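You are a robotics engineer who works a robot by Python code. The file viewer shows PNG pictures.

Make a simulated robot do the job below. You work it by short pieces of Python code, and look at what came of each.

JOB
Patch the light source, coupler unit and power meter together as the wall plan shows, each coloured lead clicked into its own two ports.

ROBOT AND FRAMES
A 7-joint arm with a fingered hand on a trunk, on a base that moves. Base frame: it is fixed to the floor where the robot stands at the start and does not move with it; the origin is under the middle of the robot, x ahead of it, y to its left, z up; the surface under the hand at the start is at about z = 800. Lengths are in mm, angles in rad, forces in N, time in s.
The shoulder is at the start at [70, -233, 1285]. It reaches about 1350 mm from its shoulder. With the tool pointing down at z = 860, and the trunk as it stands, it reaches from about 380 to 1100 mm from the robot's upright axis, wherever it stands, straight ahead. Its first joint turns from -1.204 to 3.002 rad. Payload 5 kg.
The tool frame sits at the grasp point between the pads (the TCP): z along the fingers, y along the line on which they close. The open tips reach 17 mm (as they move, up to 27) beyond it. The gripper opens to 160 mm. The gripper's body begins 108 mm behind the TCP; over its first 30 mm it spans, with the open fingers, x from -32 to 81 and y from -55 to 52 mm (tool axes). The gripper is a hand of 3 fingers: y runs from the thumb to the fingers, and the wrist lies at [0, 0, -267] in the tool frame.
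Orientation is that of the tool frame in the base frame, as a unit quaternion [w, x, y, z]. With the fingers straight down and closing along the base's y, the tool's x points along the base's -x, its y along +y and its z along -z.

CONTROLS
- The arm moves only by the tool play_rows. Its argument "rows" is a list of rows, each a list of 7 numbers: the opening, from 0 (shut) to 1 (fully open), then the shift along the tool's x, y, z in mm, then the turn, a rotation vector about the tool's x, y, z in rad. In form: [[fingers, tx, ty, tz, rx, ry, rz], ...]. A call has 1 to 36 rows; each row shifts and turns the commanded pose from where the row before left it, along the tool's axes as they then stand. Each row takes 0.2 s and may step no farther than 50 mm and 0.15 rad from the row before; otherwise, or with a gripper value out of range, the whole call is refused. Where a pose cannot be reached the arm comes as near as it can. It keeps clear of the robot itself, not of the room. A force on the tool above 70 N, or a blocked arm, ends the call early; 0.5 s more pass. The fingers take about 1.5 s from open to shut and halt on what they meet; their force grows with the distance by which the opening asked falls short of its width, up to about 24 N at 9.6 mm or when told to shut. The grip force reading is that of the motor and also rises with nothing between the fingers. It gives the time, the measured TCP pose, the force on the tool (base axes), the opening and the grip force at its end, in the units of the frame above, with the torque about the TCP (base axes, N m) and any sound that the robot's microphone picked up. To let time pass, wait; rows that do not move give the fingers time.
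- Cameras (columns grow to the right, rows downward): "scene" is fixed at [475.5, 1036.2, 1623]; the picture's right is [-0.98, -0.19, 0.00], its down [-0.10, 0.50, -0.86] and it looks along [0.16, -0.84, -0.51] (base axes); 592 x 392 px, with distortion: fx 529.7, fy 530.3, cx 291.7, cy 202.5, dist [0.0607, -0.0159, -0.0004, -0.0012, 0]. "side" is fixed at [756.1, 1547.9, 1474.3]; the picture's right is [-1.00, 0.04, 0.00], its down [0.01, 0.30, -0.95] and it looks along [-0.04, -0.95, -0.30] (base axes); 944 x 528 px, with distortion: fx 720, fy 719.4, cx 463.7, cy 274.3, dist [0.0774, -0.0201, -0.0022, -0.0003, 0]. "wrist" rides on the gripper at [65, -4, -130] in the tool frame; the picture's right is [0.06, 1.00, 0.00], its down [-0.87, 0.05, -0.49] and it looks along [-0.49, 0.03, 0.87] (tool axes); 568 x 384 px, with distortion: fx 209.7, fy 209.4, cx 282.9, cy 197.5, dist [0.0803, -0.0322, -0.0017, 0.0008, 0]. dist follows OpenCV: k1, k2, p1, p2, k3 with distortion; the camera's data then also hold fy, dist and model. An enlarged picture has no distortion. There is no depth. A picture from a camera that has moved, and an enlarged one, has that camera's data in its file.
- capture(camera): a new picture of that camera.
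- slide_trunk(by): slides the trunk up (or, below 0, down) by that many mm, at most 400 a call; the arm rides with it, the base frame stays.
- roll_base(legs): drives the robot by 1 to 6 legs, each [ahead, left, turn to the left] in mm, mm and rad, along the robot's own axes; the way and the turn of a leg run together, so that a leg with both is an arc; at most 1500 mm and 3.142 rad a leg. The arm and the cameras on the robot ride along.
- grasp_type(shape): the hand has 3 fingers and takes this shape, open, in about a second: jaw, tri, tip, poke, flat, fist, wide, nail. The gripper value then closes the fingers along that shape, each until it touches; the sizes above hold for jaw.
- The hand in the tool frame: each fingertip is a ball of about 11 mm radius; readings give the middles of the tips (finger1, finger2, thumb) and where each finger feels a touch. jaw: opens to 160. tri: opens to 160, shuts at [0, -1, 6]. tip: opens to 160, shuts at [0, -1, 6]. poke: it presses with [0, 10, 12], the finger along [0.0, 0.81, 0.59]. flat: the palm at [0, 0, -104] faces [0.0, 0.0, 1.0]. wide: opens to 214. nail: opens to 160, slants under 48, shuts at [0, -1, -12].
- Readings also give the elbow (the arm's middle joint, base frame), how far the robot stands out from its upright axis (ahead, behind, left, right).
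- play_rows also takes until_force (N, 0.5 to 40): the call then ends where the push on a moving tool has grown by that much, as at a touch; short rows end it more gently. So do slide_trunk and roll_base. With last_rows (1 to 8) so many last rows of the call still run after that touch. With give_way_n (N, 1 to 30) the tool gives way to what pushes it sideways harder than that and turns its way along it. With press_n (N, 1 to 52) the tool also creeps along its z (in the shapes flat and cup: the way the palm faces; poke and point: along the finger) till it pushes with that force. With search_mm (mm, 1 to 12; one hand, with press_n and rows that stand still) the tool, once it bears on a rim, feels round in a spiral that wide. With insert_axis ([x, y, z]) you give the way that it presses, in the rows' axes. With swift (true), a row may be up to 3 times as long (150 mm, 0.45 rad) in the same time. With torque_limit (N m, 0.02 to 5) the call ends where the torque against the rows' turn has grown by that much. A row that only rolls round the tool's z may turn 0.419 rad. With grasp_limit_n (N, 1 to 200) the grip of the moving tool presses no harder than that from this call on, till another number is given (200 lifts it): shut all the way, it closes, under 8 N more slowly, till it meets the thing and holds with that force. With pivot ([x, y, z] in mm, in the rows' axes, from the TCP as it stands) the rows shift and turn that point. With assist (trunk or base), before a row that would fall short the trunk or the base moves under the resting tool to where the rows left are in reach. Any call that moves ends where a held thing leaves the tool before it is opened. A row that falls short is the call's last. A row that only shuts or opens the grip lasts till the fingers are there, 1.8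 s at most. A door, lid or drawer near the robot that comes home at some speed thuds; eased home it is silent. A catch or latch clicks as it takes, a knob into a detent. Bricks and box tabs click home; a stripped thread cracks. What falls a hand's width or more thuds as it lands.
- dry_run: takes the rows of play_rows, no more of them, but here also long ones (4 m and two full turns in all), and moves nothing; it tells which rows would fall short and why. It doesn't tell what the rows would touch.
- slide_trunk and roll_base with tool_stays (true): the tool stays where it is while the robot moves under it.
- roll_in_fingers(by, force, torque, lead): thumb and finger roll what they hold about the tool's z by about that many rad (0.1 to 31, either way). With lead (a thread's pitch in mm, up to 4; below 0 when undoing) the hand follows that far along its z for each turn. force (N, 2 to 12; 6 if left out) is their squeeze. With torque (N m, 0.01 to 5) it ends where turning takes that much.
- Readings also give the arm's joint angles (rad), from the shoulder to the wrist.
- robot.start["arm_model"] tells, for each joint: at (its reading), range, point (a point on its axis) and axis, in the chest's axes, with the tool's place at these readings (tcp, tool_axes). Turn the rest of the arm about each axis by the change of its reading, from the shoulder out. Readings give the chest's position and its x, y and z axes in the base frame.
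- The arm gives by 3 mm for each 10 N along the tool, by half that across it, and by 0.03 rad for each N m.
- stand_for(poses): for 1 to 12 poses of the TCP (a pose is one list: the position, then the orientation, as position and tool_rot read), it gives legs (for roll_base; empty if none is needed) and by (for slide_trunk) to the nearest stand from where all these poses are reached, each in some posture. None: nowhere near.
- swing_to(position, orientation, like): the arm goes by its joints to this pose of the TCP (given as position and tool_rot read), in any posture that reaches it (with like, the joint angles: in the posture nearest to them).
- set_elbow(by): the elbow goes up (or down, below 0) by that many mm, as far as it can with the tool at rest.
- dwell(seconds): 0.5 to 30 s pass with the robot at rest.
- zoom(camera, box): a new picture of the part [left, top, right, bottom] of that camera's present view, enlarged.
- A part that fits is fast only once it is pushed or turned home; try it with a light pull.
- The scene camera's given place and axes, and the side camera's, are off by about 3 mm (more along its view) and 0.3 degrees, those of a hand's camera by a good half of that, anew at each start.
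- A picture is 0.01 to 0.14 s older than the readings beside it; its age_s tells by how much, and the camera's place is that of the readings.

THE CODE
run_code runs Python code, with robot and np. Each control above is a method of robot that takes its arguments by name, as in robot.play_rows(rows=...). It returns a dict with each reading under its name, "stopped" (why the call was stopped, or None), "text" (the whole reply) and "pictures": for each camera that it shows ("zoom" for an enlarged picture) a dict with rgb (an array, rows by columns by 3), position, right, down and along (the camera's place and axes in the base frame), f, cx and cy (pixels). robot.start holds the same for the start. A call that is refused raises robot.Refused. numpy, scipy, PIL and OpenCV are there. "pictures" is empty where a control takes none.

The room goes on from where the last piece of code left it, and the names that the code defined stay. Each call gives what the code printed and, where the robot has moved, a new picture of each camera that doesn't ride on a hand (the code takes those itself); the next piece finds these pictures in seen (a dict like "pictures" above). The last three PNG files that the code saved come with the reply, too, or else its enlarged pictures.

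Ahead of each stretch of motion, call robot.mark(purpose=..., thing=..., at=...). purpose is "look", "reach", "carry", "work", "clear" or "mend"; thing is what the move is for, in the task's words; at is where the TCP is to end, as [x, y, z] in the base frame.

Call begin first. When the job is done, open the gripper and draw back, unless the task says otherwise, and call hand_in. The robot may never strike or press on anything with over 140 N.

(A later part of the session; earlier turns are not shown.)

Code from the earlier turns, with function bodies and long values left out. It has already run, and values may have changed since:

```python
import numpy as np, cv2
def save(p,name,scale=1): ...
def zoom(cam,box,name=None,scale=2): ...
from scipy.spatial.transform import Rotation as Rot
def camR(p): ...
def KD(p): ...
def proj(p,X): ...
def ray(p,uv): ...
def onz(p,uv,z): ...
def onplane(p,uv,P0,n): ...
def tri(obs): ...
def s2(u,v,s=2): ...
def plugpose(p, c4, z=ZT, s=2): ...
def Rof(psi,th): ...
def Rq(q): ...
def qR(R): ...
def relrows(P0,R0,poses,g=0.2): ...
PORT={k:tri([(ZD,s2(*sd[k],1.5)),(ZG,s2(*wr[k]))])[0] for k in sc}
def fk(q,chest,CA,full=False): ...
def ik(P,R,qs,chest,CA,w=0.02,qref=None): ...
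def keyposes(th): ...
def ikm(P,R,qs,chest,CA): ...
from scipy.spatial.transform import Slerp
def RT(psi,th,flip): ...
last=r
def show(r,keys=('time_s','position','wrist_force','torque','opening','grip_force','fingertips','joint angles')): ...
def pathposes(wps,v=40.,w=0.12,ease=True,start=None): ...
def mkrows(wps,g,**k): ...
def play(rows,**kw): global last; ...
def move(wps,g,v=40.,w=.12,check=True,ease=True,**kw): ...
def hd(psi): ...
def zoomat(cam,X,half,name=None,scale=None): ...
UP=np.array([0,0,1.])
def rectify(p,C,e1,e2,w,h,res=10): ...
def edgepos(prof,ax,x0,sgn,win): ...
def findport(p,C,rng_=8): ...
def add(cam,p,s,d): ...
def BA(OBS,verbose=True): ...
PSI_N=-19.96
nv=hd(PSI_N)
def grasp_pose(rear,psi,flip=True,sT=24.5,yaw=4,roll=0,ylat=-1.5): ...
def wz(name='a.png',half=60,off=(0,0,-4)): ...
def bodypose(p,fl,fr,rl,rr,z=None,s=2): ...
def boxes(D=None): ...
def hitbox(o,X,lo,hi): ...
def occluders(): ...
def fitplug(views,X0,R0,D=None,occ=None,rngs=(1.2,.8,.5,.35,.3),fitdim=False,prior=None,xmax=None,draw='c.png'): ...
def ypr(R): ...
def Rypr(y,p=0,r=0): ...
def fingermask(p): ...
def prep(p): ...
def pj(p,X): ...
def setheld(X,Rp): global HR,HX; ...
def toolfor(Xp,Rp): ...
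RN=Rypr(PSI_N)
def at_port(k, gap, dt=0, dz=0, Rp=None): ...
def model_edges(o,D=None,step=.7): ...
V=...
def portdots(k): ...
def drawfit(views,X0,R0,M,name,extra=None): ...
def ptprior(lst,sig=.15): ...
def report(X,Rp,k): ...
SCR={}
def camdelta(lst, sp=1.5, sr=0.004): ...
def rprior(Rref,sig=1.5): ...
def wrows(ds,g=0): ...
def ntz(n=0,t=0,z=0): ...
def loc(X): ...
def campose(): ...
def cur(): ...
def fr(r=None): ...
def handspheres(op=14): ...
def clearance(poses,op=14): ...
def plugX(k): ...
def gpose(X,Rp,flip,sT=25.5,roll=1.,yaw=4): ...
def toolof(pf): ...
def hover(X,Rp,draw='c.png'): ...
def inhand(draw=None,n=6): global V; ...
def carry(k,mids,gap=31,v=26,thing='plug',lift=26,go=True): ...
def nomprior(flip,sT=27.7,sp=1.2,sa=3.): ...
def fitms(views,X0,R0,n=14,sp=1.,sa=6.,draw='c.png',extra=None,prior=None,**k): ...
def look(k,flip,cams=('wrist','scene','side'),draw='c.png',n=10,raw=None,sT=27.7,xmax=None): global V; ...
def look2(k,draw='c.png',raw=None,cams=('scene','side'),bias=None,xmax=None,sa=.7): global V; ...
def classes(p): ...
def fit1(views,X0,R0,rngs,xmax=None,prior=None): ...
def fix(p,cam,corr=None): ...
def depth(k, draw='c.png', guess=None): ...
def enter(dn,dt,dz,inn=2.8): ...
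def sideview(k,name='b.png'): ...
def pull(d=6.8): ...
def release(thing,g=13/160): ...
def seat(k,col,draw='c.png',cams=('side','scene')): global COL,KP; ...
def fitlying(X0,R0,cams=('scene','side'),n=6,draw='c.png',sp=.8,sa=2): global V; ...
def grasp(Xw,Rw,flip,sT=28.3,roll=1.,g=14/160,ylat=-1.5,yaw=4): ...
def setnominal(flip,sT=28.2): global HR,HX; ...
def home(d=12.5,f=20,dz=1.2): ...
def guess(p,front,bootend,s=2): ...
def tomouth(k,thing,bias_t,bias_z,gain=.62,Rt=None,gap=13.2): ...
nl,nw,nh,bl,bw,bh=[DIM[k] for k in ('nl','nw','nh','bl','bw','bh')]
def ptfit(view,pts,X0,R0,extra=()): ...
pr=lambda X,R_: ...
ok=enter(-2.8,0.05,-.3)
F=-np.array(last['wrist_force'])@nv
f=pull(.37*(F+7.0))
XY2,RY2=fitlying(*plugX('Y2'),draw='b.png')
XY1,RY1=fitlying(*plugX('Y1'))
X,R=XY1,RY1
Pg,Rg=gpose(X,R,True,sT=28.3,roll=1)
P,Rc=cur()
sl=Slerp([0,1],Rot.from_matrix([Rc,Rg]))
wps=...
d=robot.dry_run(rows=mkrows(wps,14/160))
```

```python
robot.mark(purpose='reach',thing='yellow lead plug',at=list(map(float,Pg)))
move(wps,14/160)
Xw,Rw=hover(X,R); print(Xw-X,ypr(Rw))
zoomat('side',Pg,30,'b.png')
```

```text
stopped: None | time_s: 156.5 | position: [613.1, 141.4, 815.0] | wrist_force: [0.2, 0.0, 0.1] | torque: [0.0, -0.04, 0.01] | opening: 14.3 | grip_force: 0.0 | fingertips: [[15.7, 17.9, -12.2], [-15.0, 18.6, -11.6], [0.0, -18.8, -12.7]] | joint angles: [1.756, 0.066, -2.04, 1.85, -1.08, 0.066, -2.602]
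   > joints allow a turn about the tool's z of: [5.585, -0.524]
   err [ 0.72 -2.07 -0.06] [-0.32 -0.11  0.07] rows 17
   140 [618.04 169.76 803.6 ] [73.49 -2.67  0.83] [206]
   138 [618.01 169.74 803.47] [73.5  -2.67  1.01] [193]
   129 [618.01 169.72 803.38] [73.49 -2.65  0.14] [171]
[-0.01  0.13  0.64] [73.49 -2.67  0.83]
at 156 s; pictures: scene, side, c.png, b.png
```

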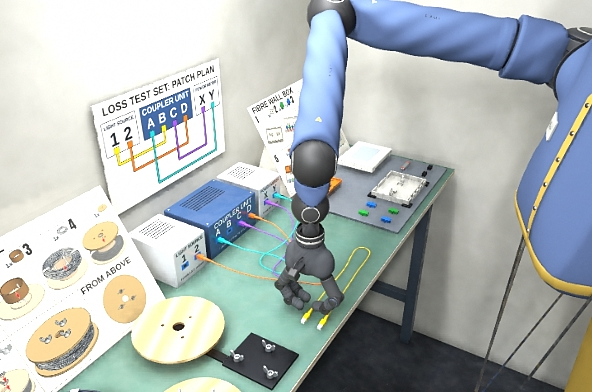

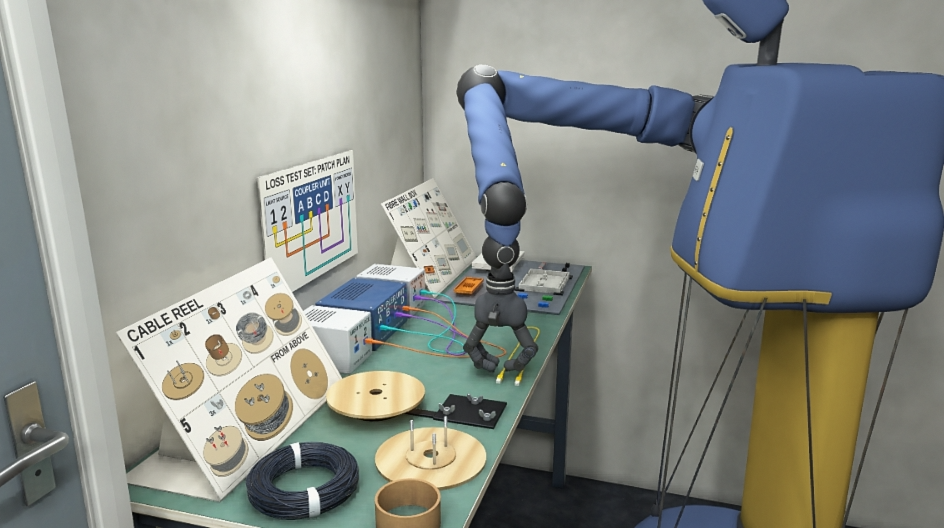

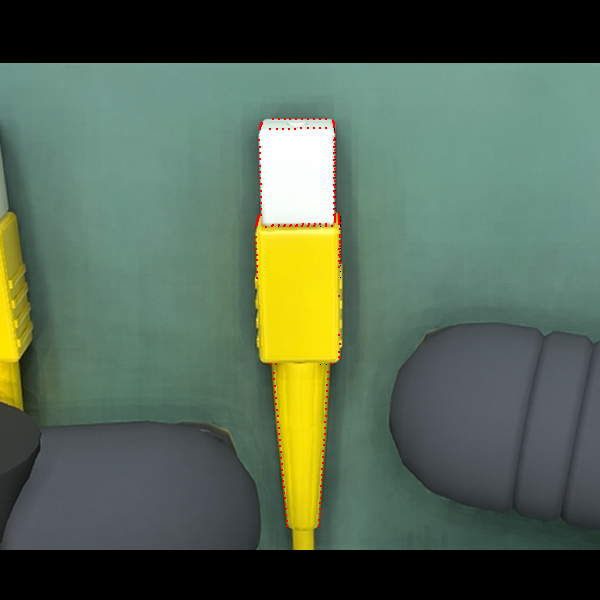

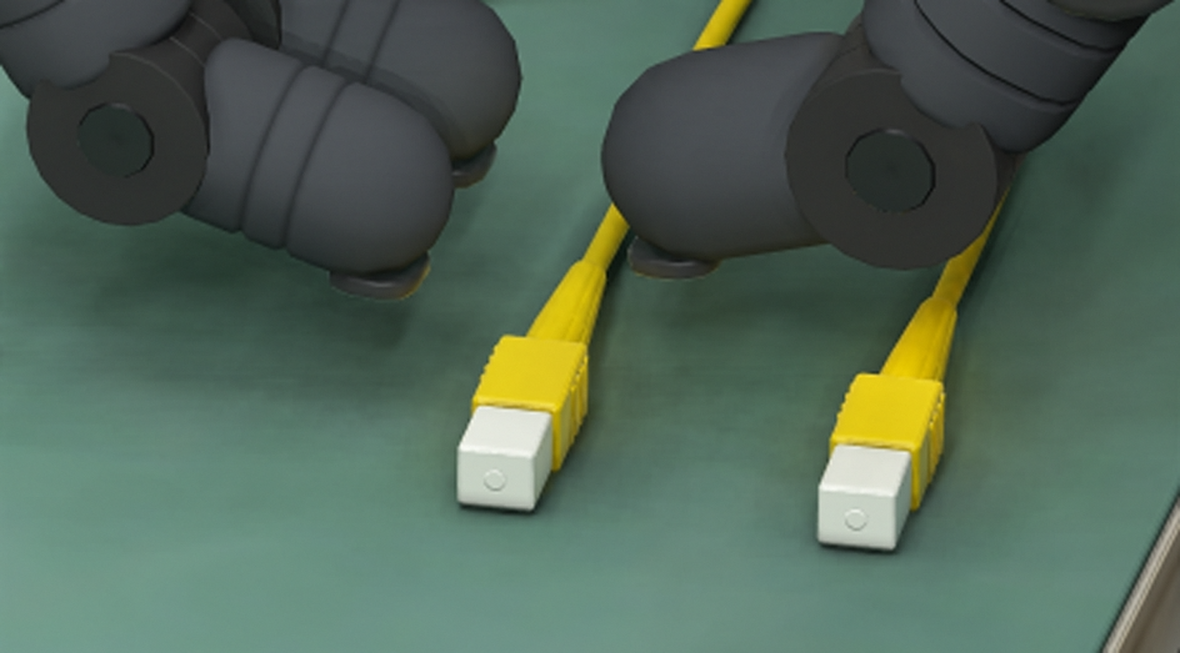

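```python
grasp(Xw,Rypr(73.5,0,0),True,roll=.5)
P,Rc=cur(); zoomat('wrist',P+Rc@np.array([26,-4,-4.]),50,'a.png'); zoomat('side',P,36,'b.png')
```

```text
stopped: None | time_s: 157.3 | position: [612.9, 143.8, 802.5] | wrist_force: [-0.5, -0.5, 0.1] | torque: [0.0, 0.02, -0.02] | opening: 14.3 | grip_force: 0.1 | fingertips: [[15.7, 17.9, -12.2], [-15.0, 18.6, -11.6], [0.0, -18.8, -12.7]] | joint angles: [1.742, 0.059, -2.049, 1.843, -1.073, 0.047, -2.602]
   > joints allow a turn about the tool's z of: [5.585, -0.524]
   err [0.48 1.61 0.11] [ 0.06 -0.07  0.2 ] rows 3
stopped: None | time_s: 158.3 | position: [612.9, 144.9, 800.2] | wrist_force: [-1.0, -1.6, 3.8] | torque: [0.06, 0.1, 0.02] | opening: 14.3 | grip_force: 0.0 | fingertips: [[15.7, 17.9, -12.2], [-15.0, 18.6, -11.6], [0.0, -18.8, -12.7]] | joint angles: [1.738, 0.059, -2.051, 1.841, -1.07, 0.044, -2.604]
   > mean force: [-0.28, -0.49, 0.16]
   > touch: [-, -, [1.9, -40.2, -7.1]]
   > joints allow a turn about the tool's z of: [5.585, -0.524]
   plug in tool before shutting [25.86 -3.26 -4.62]
stopped: None | time_s: 161.1 | position: [612.1, 143.3, 798.4] | wrist_force: [0.4, 0.2, 2.9] | torque: [0.04, 0.03, 0.01] | opening: 1.4 | grip_force: 5.0 | fingertips: [[14.5, 9.3, -12.2], [-14.6, 10.2, -12.6], [-0.5, -13.4, -13.8]] | joint angles: [1.737, 0.059, -2.051, 1.841, -1.07, 0.042, -2.604]
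   > mean force: [0.8, -0.22, 2.88]
   > touch: [[13.9, 2.0, -9.4], [-13.9, 3.2, -3.6], [5.2, -5.1, -4.3]]
   > joints allow a turn about the tool's z of: [5.585, -0.524]
at 161 s; pictures: scene, side, a.png, b.png
```

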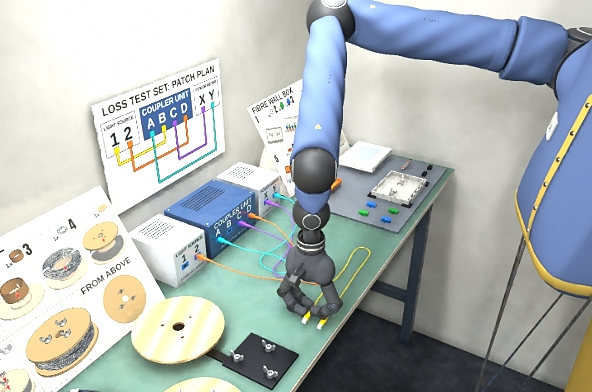

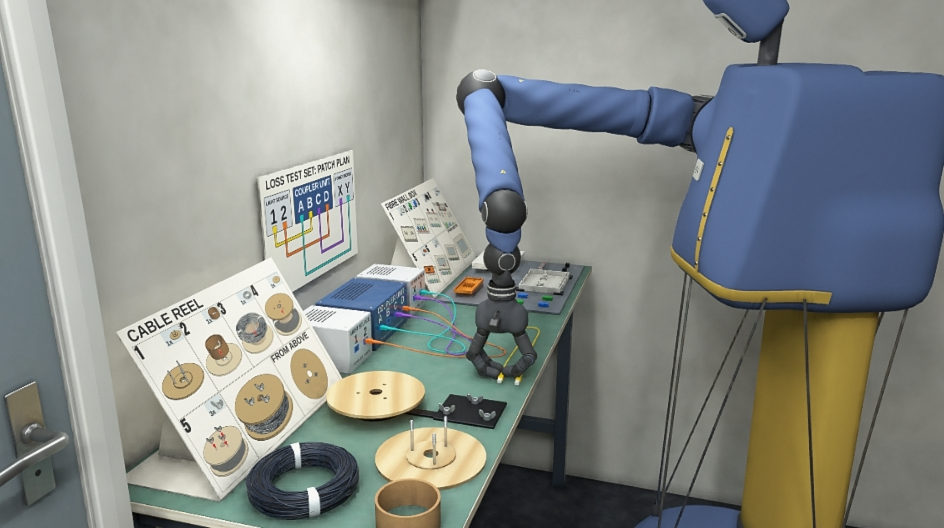

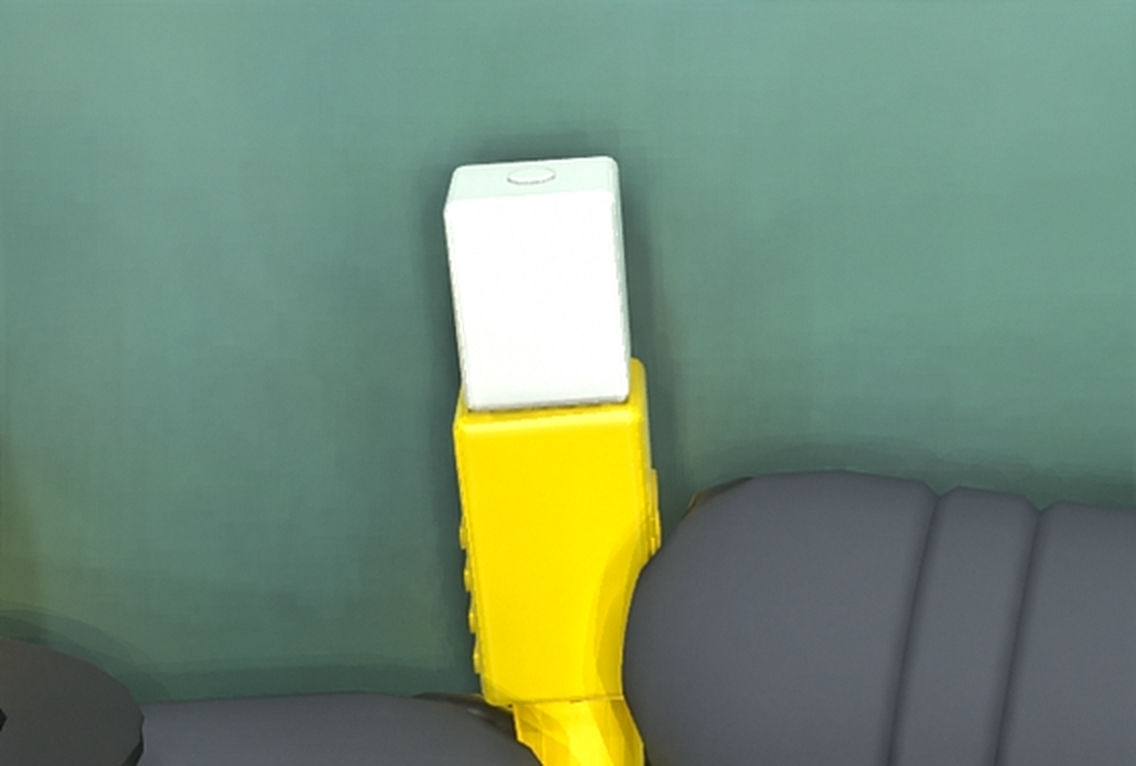

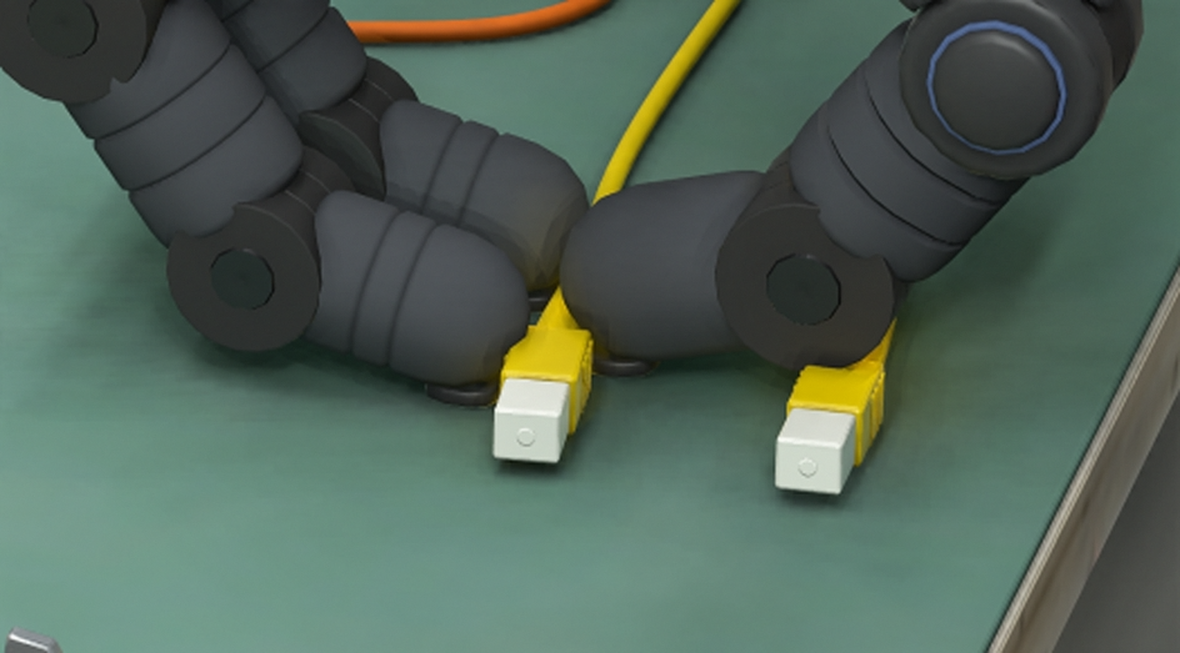

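```python
S=fix(zoomat('side',P,36),'side')
def ray(p,uv):
    d=p['along']+np.array(p['right'])*(uv[0]-p['cx'])/p['f']+np.array(p['down'])*(uv[1]-p['cy'])/p['f']; return np.array(p['position']),d/np.linalg.norm(d)
def ontool(p,uv,x):
    o,d=ray(p,uv); o=Rc.T@(o-P); d=Rc.T@d; return o+d*(x-o[0])/d[0]
for nm,uv,xs in (('f1 knuckle',(241,278),(24,26)),('thumb knuckle',(803,289),(11,13)),('f1 knuckle bottom',(250,351),(24,26)),('thumb bottom',(805,368),(11,13)),('tip',(526,436),(38,39)),('nail f1',(462,402),(18,19))):
    print(nm,[ontool(S,s2(*uv,1.25),x) for x in xs])
X_,R_=look(None,True,cams=('wrist','side','scene'),sT=28.0)
```

```text
f1 knuckle [array([ 24.  ,  36.48, -15.9 ]), array([ 26.  ,  35.89, -16.87])]
thumb knuckle [array([ 11.  , -35.96, -18.25]), array([ 13.  , -36.44, -19.22])]
f1 knuckle bottom [array([24.  , 35.27, -5.57]), array([26.  , 34.68, -6.56])]
thumb bottom [array([ 11.  , -36.38,  -7.03]), array([ 13.  , -36.86,  -8.01])]
tip [array([38.  , -6.01, -5.56]), array([39.  , -6.28, -6.06])]
nail f1 [array([18.  ,  8.05,  0.77]), array([19.  ,  7.77,  0.28])]
   212 [615.68 171.82 805.36] [77.31  2.14  0.44] [157, 128, 148]
   211 [615.68 171.81 805.34] [77.31  2.11  0.46] [159, 124, 148]
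   210 [615.68 171.8  805.33] [77.31  2.07  0.5 ] [158, 119, 147]
in hand [27.51 -5.02 -5.56] [ 7.73  2.04 -0.14]
at 161 s; pictures: c.png
```

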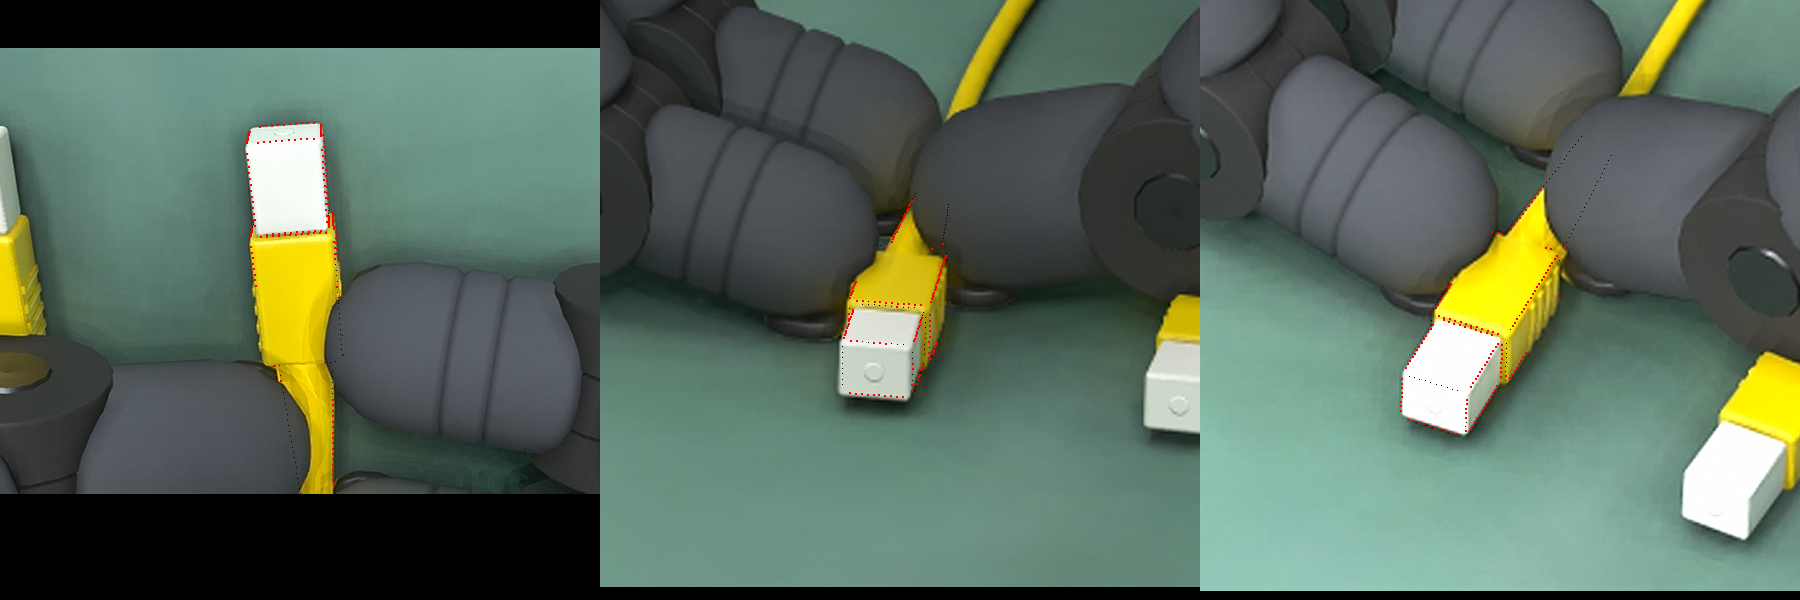

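```python
HX=np.array([27.6,-5.0,-5.0]); HR=np.diag([1,-1,-1.])@Rypr(7.7,2.,0.5)
Pe,Re=at_port('B',33); print(Pe)
carry('B',[((655,112,862),.28),((735,25,876),.72),(Pe+ntz(-14,5,24),1.)],gap=33,thing='yellow lead plug')
X,Rp=look('B',True,sT=27.8)
```

```text
[804.73 -55.17 842.34]
clearance [238. 238. 238. 235. 223. 208. 192. 179. 167. 155. 143. 131. 120. 108.  95.  81.  66.  52.  41.  37.]
stopped: None | time_s: 165.5 | position: [806.3, -56.9, 840.5] | wrist_force: [-0.2, -0.3, 0.7] | torque: [-0.05, 0.04, -0.01] | opening: 0.0 | grip_force: 14.4 | fingertips: [[14.5, 9.3, -12.2], [-15.0, 9.2, -12.5], [-0.4, -12.7, -13.0]] | joint angles: [1.737, 0.356, -2.012, 1.583, -1.194, 0.176, -1.436]
   > touch: [[12.3, 1.7, -6.1], [-12.6, 0.3, -2.5], [4.0, -4.8, -4.3]]
   > joints allow a turn about the tool's z of: [4.538, -1.745]
   force n,t,z [-0.09 -0.35  0.7 ] tcp-port (camera) [-60.24  -2.22  -6.16] (reading) [-59.11  -2.38  -5.85]
   130 [831.73 -65.34 842.74] [-22.21  -2.46  -4.1 ] [159, 30, 16]
   127 [831.74 -65.34 842.78] [-22.21  -2.42  -4.07] [159, 28, 15]
   126 [832.37 -65.66 844.59] [-22.31   0.3   -3.08] [152, 37, 10]
in hand [27.48 -4.29 -3.52] [ 5.46 -0.5  -3.64]
tip-port n,t,z [-21.5   -2.06  -4.07] angles [-2.25 -2.46 -4.1 ]
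at 165 s; pictures: scene, side, c.png
```

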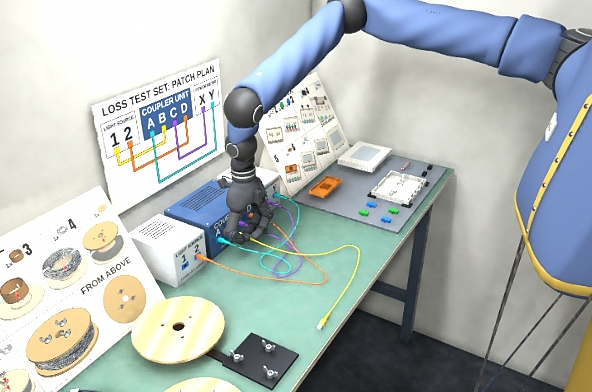

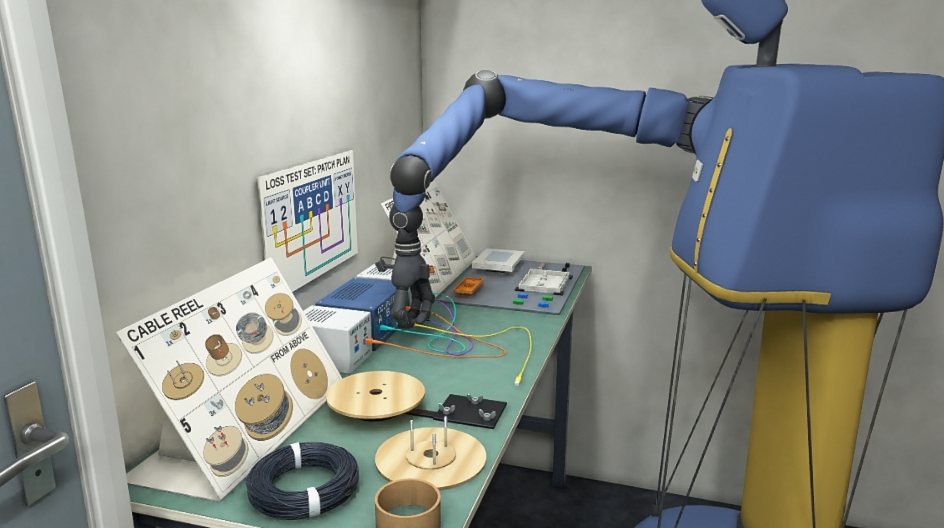

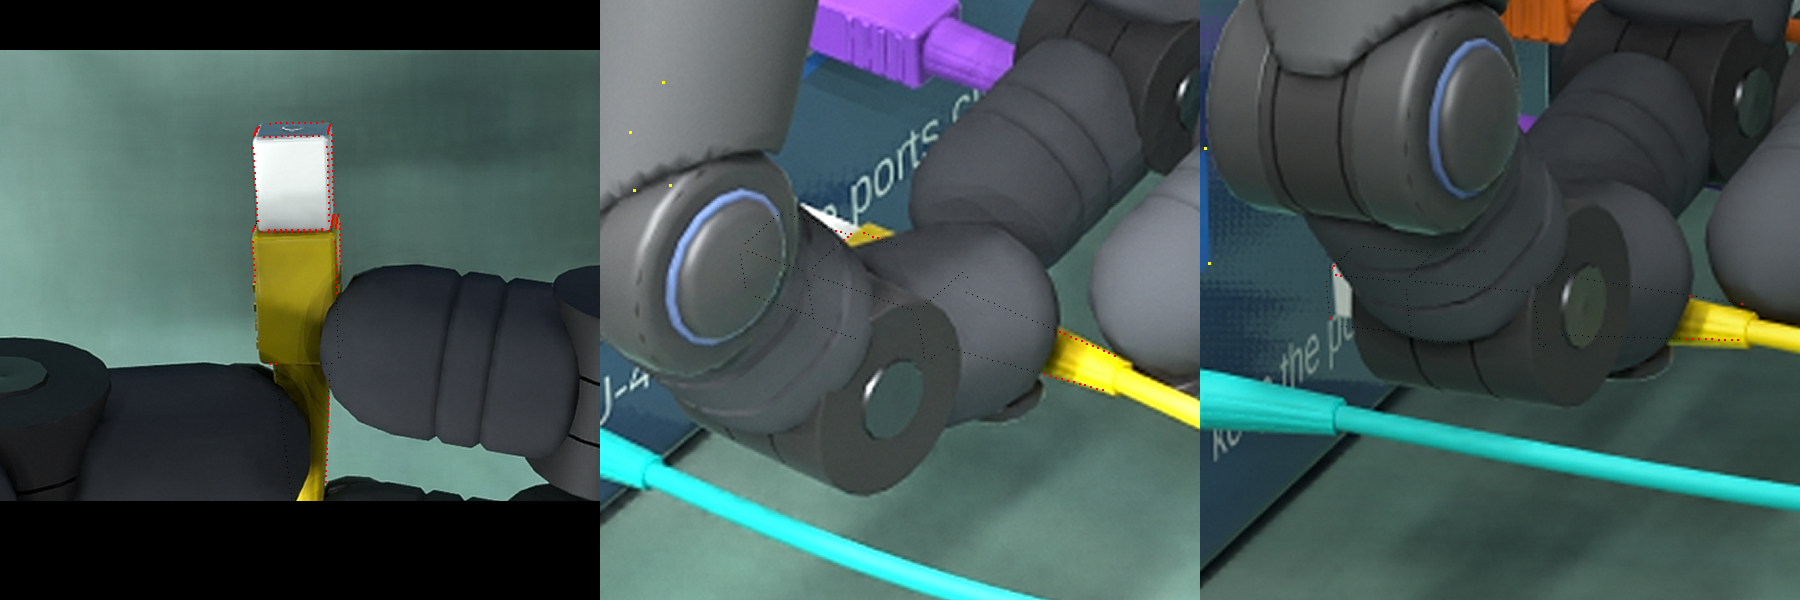

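```python
P,Rc=cur(); Xh=P+Rc@HX
Wz=fix(zoomat('wrist',Xh-nv*2,36,'a.png'),'wrist')
X0=np.array([832.37,-65.66,844.3]); R0=Rypr(-22.3,.5,-3)
pr=lambda X,R_: np.r_[(X-X0)/1.5,np.degrees(Rot.from_matrix(R0.T@R_).as_rotvec())/2.]
Xf,Rf=fitms(V[1:],X0,R0,n=12,sp=.8,sa=1.,extra=portdots('B'),prior=pr,draw='b.png'); report(Xf,Rf,'B'); print(Rc.T@(Xf-P), ypr(np.diag([1,-1,-1.])@Rc.T@Rf))
zoomat('scene',P+nv*10,26,'c.png')
```

```text
53 [831.   -67.19 842.95] [-22.26   0.34  -4.09] [51, 31]
   52 [831.03 -67.19 842.95] [-22.27   0.32  -3.97] [51, 31]
   52 [831.01 -67.15 842.98] [-22.26   0.34  -4.24] [51, 31]
tip-port n,t,z [-21.55  -4.05  -3.34] angles [-2.3   0.34 -4.09]
[27.68 -2.31 -3.71] [ 5.4   2.3  -3.62]
at 165 s; pictures: a.png, b.png, c.png
```

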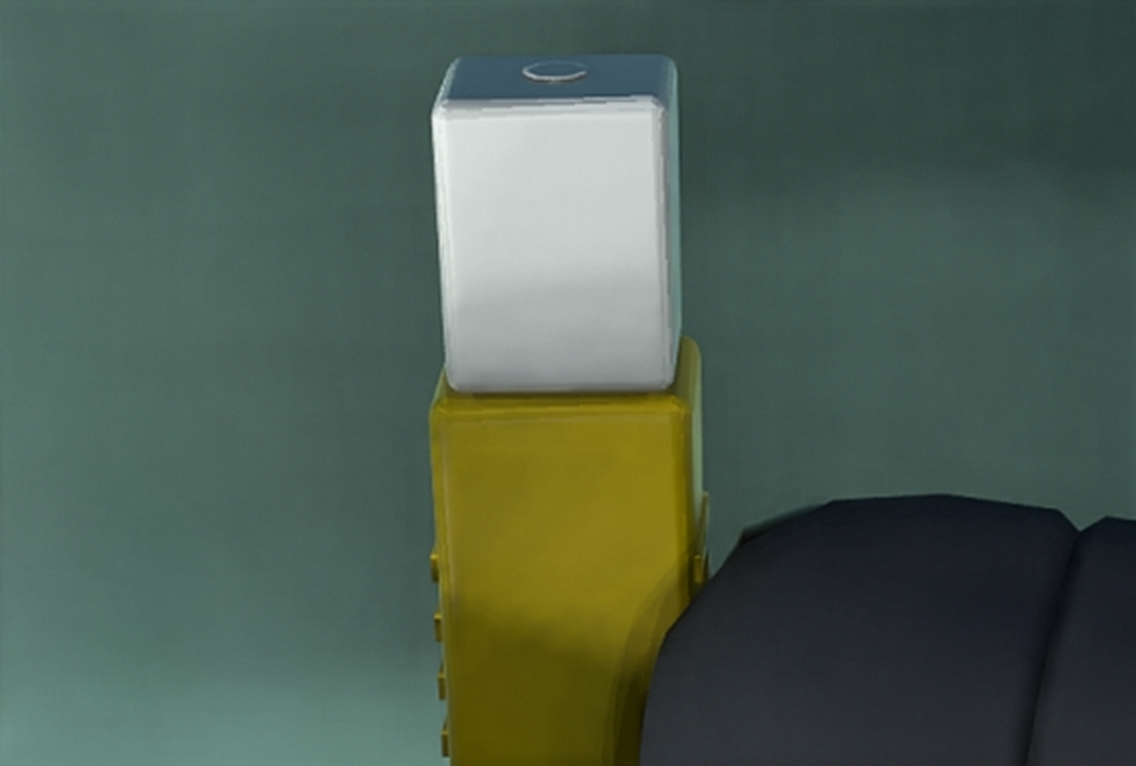

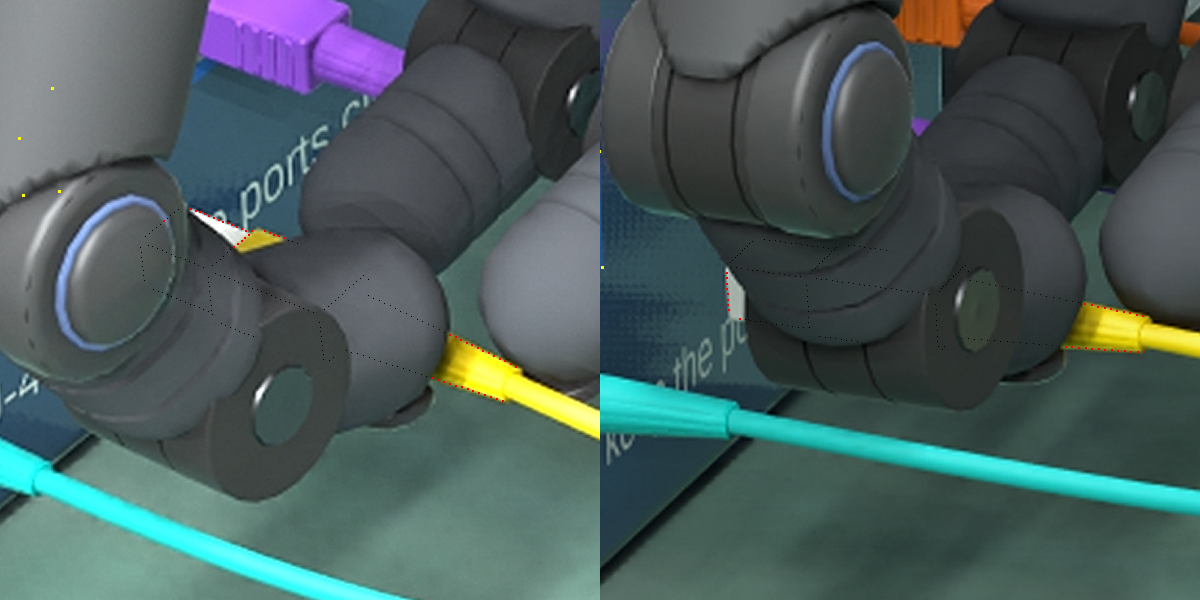

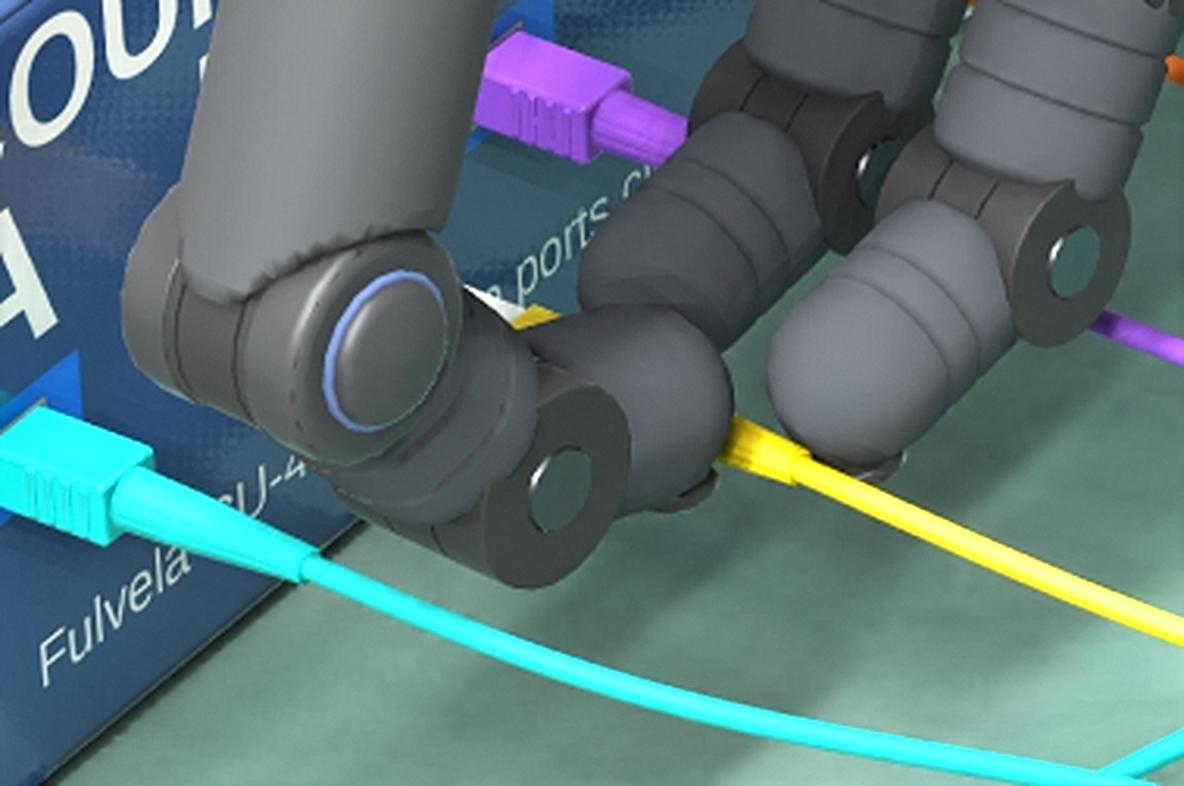

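```python
HX=np.array([27.55,-4.3,-3.9]); HR=np.diag([1,-1,-1.])@Rypr(5.45,2.0,-3.6)
def sdf_plug(q):   # q in plug frame
    d=np.abs(q-np.array([-bl/2,0,0]))-np.array([bl/2,bw,bh]); body=np.linalg.norm(np.maximum(d,0))+min(d.max(),0)
    s=np.clip(-q[0],bl,42.3); r=3.6-(s-bl)/(42.3-bl)*1.5; boot=np.linalg.norm(q-np.array([-s,0,0]))-r
    return min(body,boot)
def knuckles(Rt,gap,op=0):
    Pe,Re=at_port('B',gap,Rp=Rt); out=[]
    for nb,c,r,xs in (('C',(36.2+op/2,-16.4),10.3,(15,)),('C',(36.2+op/2,-16.4),10.3,(-15,)),('A',(-35.8-op/2,-18.7),11.4,(0,))):
        out.append(min(sdf_plug(RN.T@(Pe+Re@np.array([x,*c])-PORT[nb]))-r for x in xs))
    return np.round(out,1)
for roll in (0,-1.5,-2.5,-3.6,-5):
    for yaw in (0,-1.5):
        print('plug roll',roll,'yaw',yaw,[knuckles(Rypr(PSI_N+yaw,0,roll),g).tolist() for g in (13,8,4,0)])
```

```text
plug roll 0 yaw 0 [[-0.9, 9.7, 8.2], [-1.2, 6.3, 7.9], [-3.0, 4.2, 7.7], [-3.6, 2.8, 6.0]]
plug roll 0 yaw -1.5 [[-0.6, 11.0, 7.8], [-0.9, 7.5, 7.5], [-2.5, 5.3, 7.2], [-3.5, 3.8, 5.4]]
plug roll -1.5 yaw 0 [[0.1, 10.4, 7.3], [-0.2, 7.1, 7.0], [-2.0, 5.1, 6.7], [-2.5, 3.8, 5.1]]
plug roll -1.5 yaw -1.5 [[0.4, 11.6, 6.9], [0.1, 8.3, 6.6], [-1.5, 6.1, 6.3], [-2.4, 4.7, 4.5]]
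plug roll -2.5 yaw 0 [[0.8, 10.9, 6.6], [0.5, 7.6, 6.3], [-1.3, 5.7, 6.1], [-1.8, 4.4, 4.5]]
plug roll -2.5 yaw -1.5 [[1.1, 12.0, 6.2], [0.8, 8.8, 5.9], [-0.9, 6.7, 5.7], [-1.7, 5.3, 3.9]]
plug roll -3.6 yaw 0 [[1.6, 11.4, 5.9], [1.2, 8.2, 5.6], [-0.6, 6.3, 5.4], [-1.0, 5.1, 3.9]]
plug roll -3.6 yaw -1.5 [[1.9, 12.5, 5.5], [1.6, 9.4, 5.2], [-0.2, 7.4, 5.0], [-0.9, 6.0, 3.2]]
plug roll -5 yaw 0 [[2.6, 12.1, 5.0], [2.0, 9.0, 4.8], [0.4, 7.2, 4.5], [0.0, 6.0, 3.1]]
plug roll -5 yaw -1.5 [[2.9, 13.2, 4.6], [2.6, 10.1, 4.3], [0.8, 8.2, 4.1], [0.1, 6.9, 2.4]]
at 165 s; pictures: none, as the robot has not moved
```

```python
tomouth('B','yellow lead plug',bias_t=1.9,bias_z=-.1,gain=.72,Rt=Rypr(PSI_N-.3,.2,-2.0),gap=14.2)
Xf,Rf=look2('B',bias=ntz(0,-1.8,0),sa=1.5)
W=robot.capture(camera='wrist')['pictures']['wrist']
for k in ('cFL','cFR'): print(k,proj(W,SCR[k]))
from PIL import Image
Image.fromarray(W['rgb']).resize((1136,768)).save('a.png')
```

```text
stopped: None | time_s: 167.0 | position: [823.6, -61.0, 841.2] | wrist_force: [-1.5, 1.0, 1.6] | torque: [-0.08, 0.0, -0.04] | opening: 0.0 | grip_force: 14.4 | fingertips: [[14.5, 9.3, -12.2], [-15.0, 9.2, -12.5], [-0.4, -12.7, -13.0]] | joint angles: [1.735, 0.37, -2.012, 1.555, -1.169, 0.183, -1.497]
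   > touch: [[12.7, 2.0, -5.8], [-14.1, 1.0, -3.0], [4.6, -5.0, -4.1]]
   > joints allow a turn about the tool's z of: [4.538, -1.745]
   err [-0.74  0.04 -0.74] [-0.13  0.19 -0.58] rows 6
   force n,t,z [-1.75  0.43  1.6 ] tcp-port (camera) [-42.86  -0.86  -4.78] (reading) [-41.45  -0.33  -5.15]
by the arm: tip-port n,t,z [-4.04 -1.66 -1.77] angles [-0.88  0.06 -2.19]
   45 [848.35 -71.17 844.73] [-20.5    0.23  -3.82] [31, 41]
   45 [848.34 -71.11 844.76] [-20.48   0.24  -4.  ] [31, 41]
   44 [848.36 -71.21 844.72] [-20.54   0.22  -3.93] [31, 41]
tip-port n,t,z [-3.87 -1.54 -1.57] angles [-0.54  0.23 -3.82]
cFL [[ 35.28 137.37]]
cFR [[622.04 123.3 ]]
at 167 s; pictures: scene, side, c.png, a.png
```

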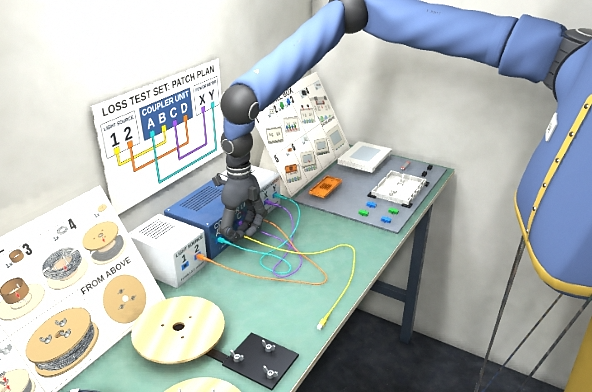

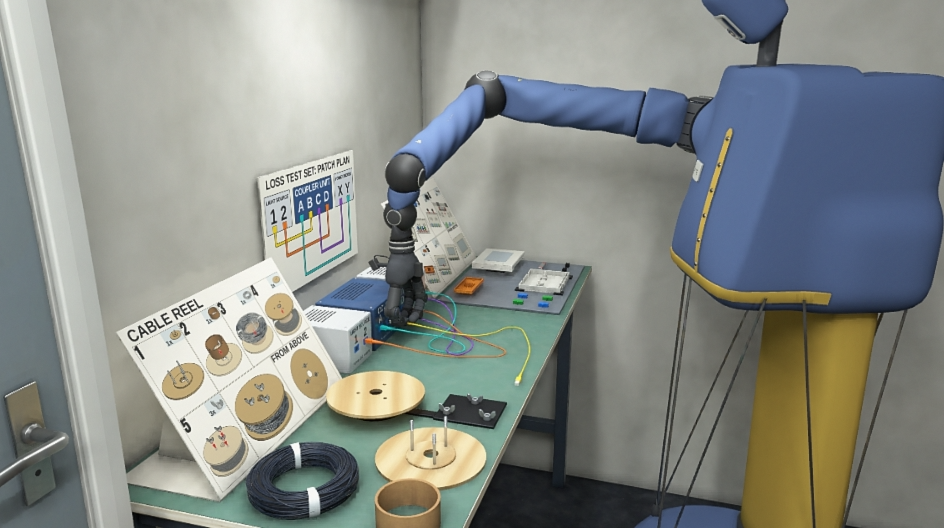

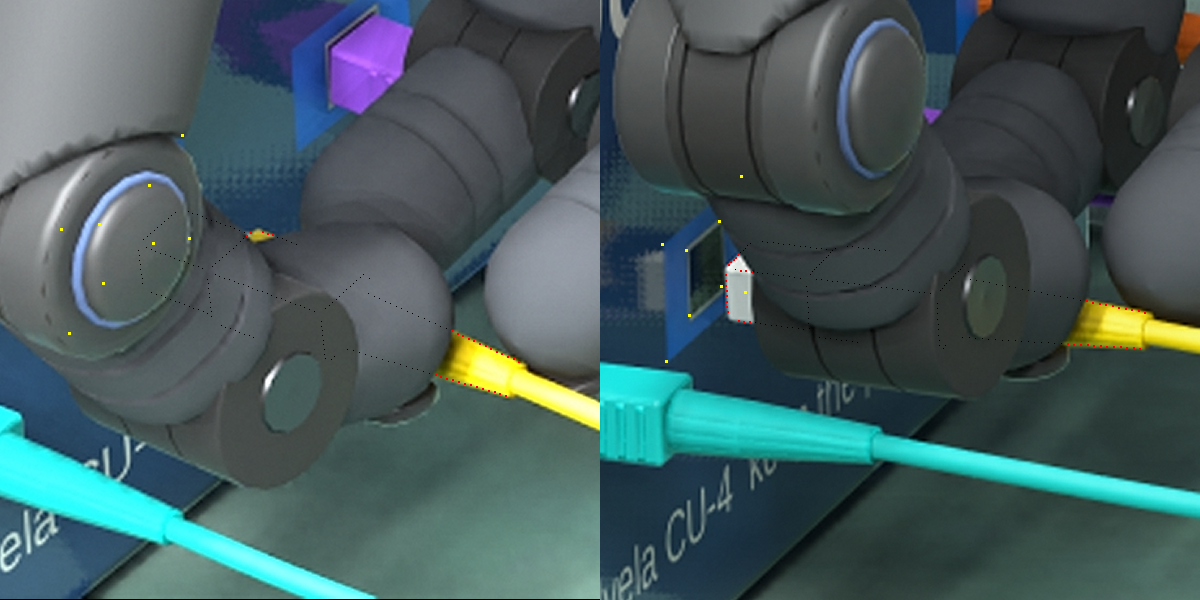

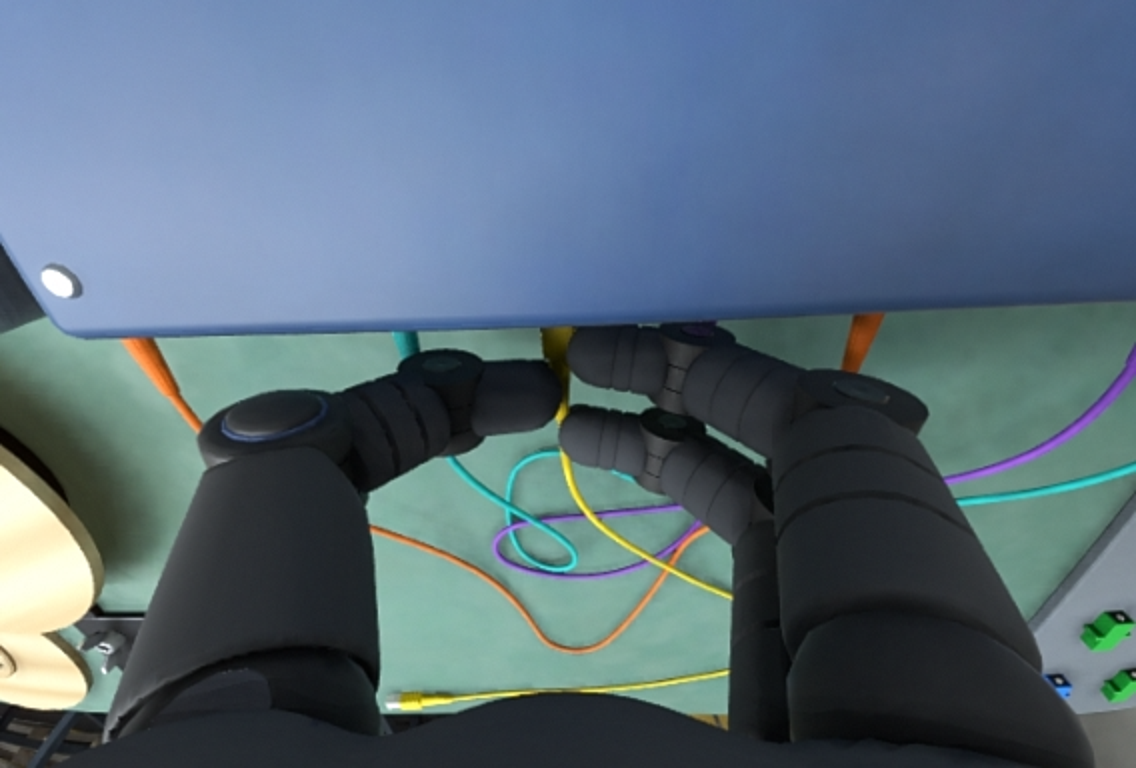

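```python
play(wrows([ntz(.3,.7,.8),ntz(.8,.55,.6),ntz(.9,.1,.1)])); fr()
Xf,Rf=look2('B',bias=ntz(0,-1.7,.1),sa=1.5)
```

```text
stopped: None | time_s: 167.8 | position: [824.3, -60.7, 843.1] | wrist_force: [-0.1, 0.3, -0.6] | torque: [0.02, 0.03, 0.01] | opening: 0.0 | grip_force: 13.8 | fingertips: [[14.5, 9.3, -12.2], [-15.0, 9.2, -12.5], [-0.4, -12.7, -13.0]] | joint angles: [1.735, 0.372, -2.011, 1.55, -1.166, 0.192, -1.511]
   > touch: [[12.6, 2.7, -6.1], [-13.0, 1.0, -2.9], [4.8, -4.2, -3.8]]
   > joints allow a turn about the tool's z of: [4.538, -1.745]
   force n,t,z [-0.2   0.25 -0.6 ] tcp-port (camera) [-41.19   0.8   -3.22] (reading) [-40.9    0.19  -3.25]
by the arm: tip-port n,t,z [-2.36  0.35 -0.33] angles [-0.47 -0.28 -1.73]
   46 [850.1  -70.31 845.94] [-19.89   0.03  -3.68] [29, 44]
   46 [850.1  -70.26 845.95] [-19.9   -0.    -3.31] [29, 43]
   45 [850.1  -70.24 845.97] [-19.87   0.03  -3.69] [29, 43]
tip-port n,t,z [-2.52 -0.03 -0.4 ] angles [ 0.07  0.03 -3.68]
at 168 s; pictures: scene, side, c.png
```

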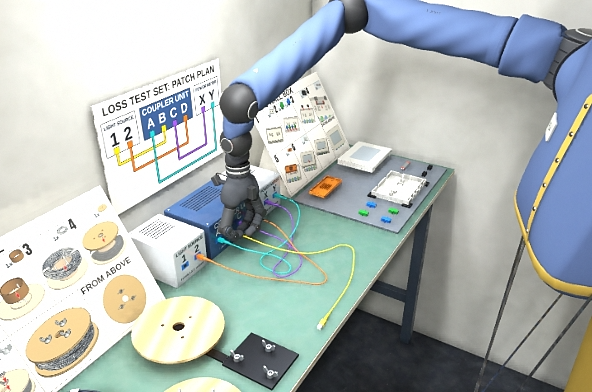

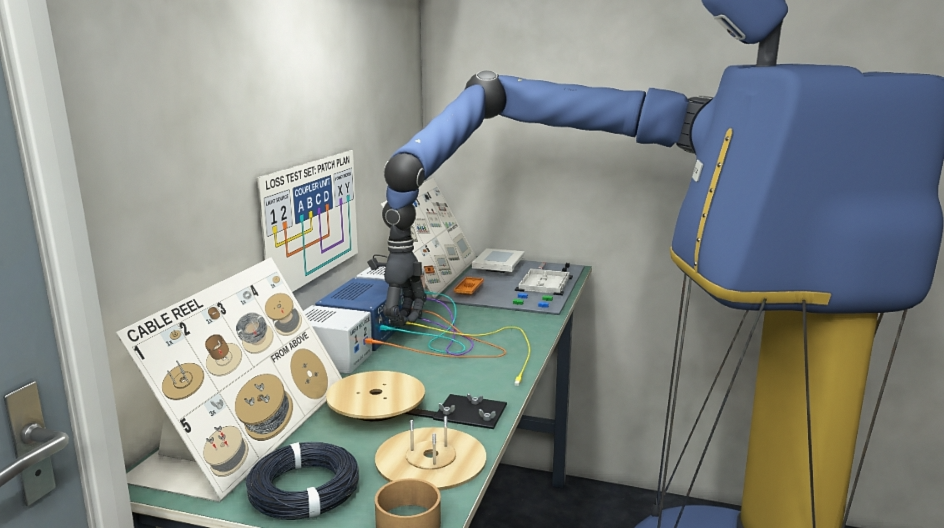

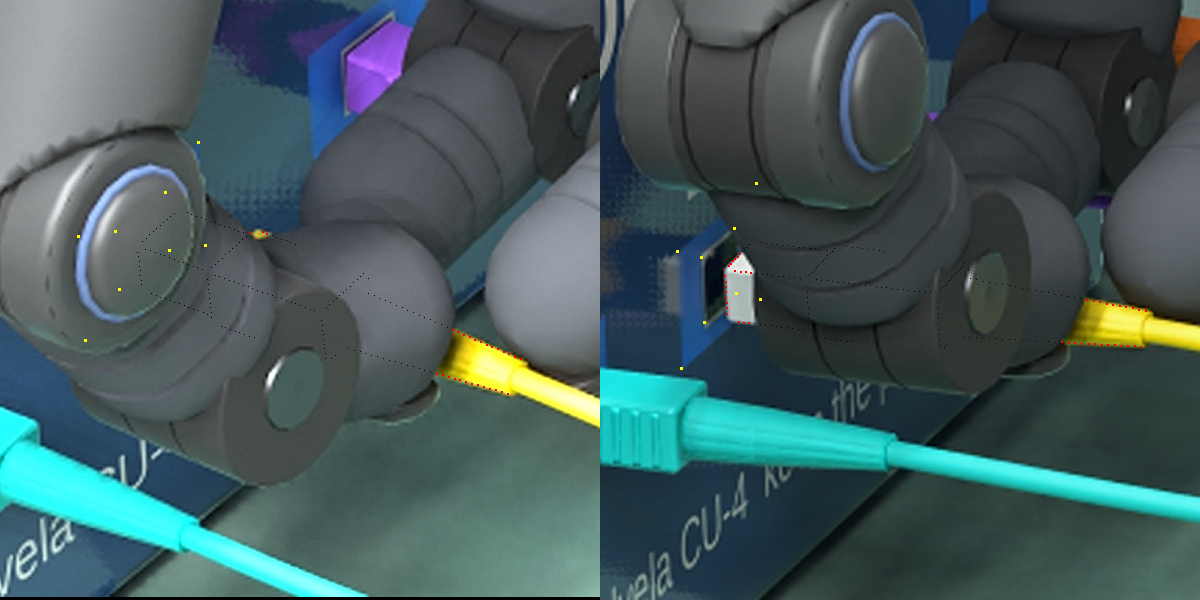

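```python
ok=enter(-2.5,0.,-.4); print('entered',ok)
def home_roll(d,deg,dz=.6,f=20):
    P,R=cur(); A=P+R@HX; n=int(round(d/1.4)); poses=[]
    for i in range(1,n+1):
        dR=Rot.from_rotvec(nv*np.radians(deg)*min(i/4,1)).as_matrix()
        poses.append((A+dR@(P-A)+nv*d*i/n+UP*dz*i/n,dR@R))
    r_=play(relrows(P,R,poses,g=0.),until_force=f,grasp_limit_n=17); fr(); return 'snap' in r_['text']
if ok: print('snap',home_roll(13.2,-2.5))
sideview('B')
```

```text
stopped: stopped in row 6: the force on the tool changed by as much as was asked; the commanded pose now lies on the row's line, as far along as the tool got | time_s: 169.9 | position: [828.6, -61.5, 843.4] | wrist_force: [0.1, 0.3, 1.2] | torque: [-0.06, -0.04, 0.05] | opening: 0.0 | grip_force: 14.3 | fingertips: [[14.5, 9.3, -12.2], [-15.0, 9.2, -12.5], [-0.4, -12.7, -13.0]] | joint angles: [1.733, 0.368, -2.011, 1.539, -1.166, 0.194, -1.518]
   > touch: [[12.8, 2.3, -5.4], [-13.4, 1.2, -3.0], [4.4, -3.8, -4.6]]
   > joints allow a turn about the tool's z of: [4.538, -1.745]
   > stopped in row 6: the force on the tool changed by as much as was asked; the commanded pose now lies on the row's line, as far along as the tool got
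   force n,t,z [-0.01  0.32  1.2 ] tcp-port (camera) [-35.95   0.59  -1.98] (reading) [-36.58   0.91  -2.95]
entered False
boot end for gaps 0,5,10: [[710.0, 369.0], [748.0, 374.0], [785.0, 378.0]]
at 170 s; pictures: scene, side, b.png
```

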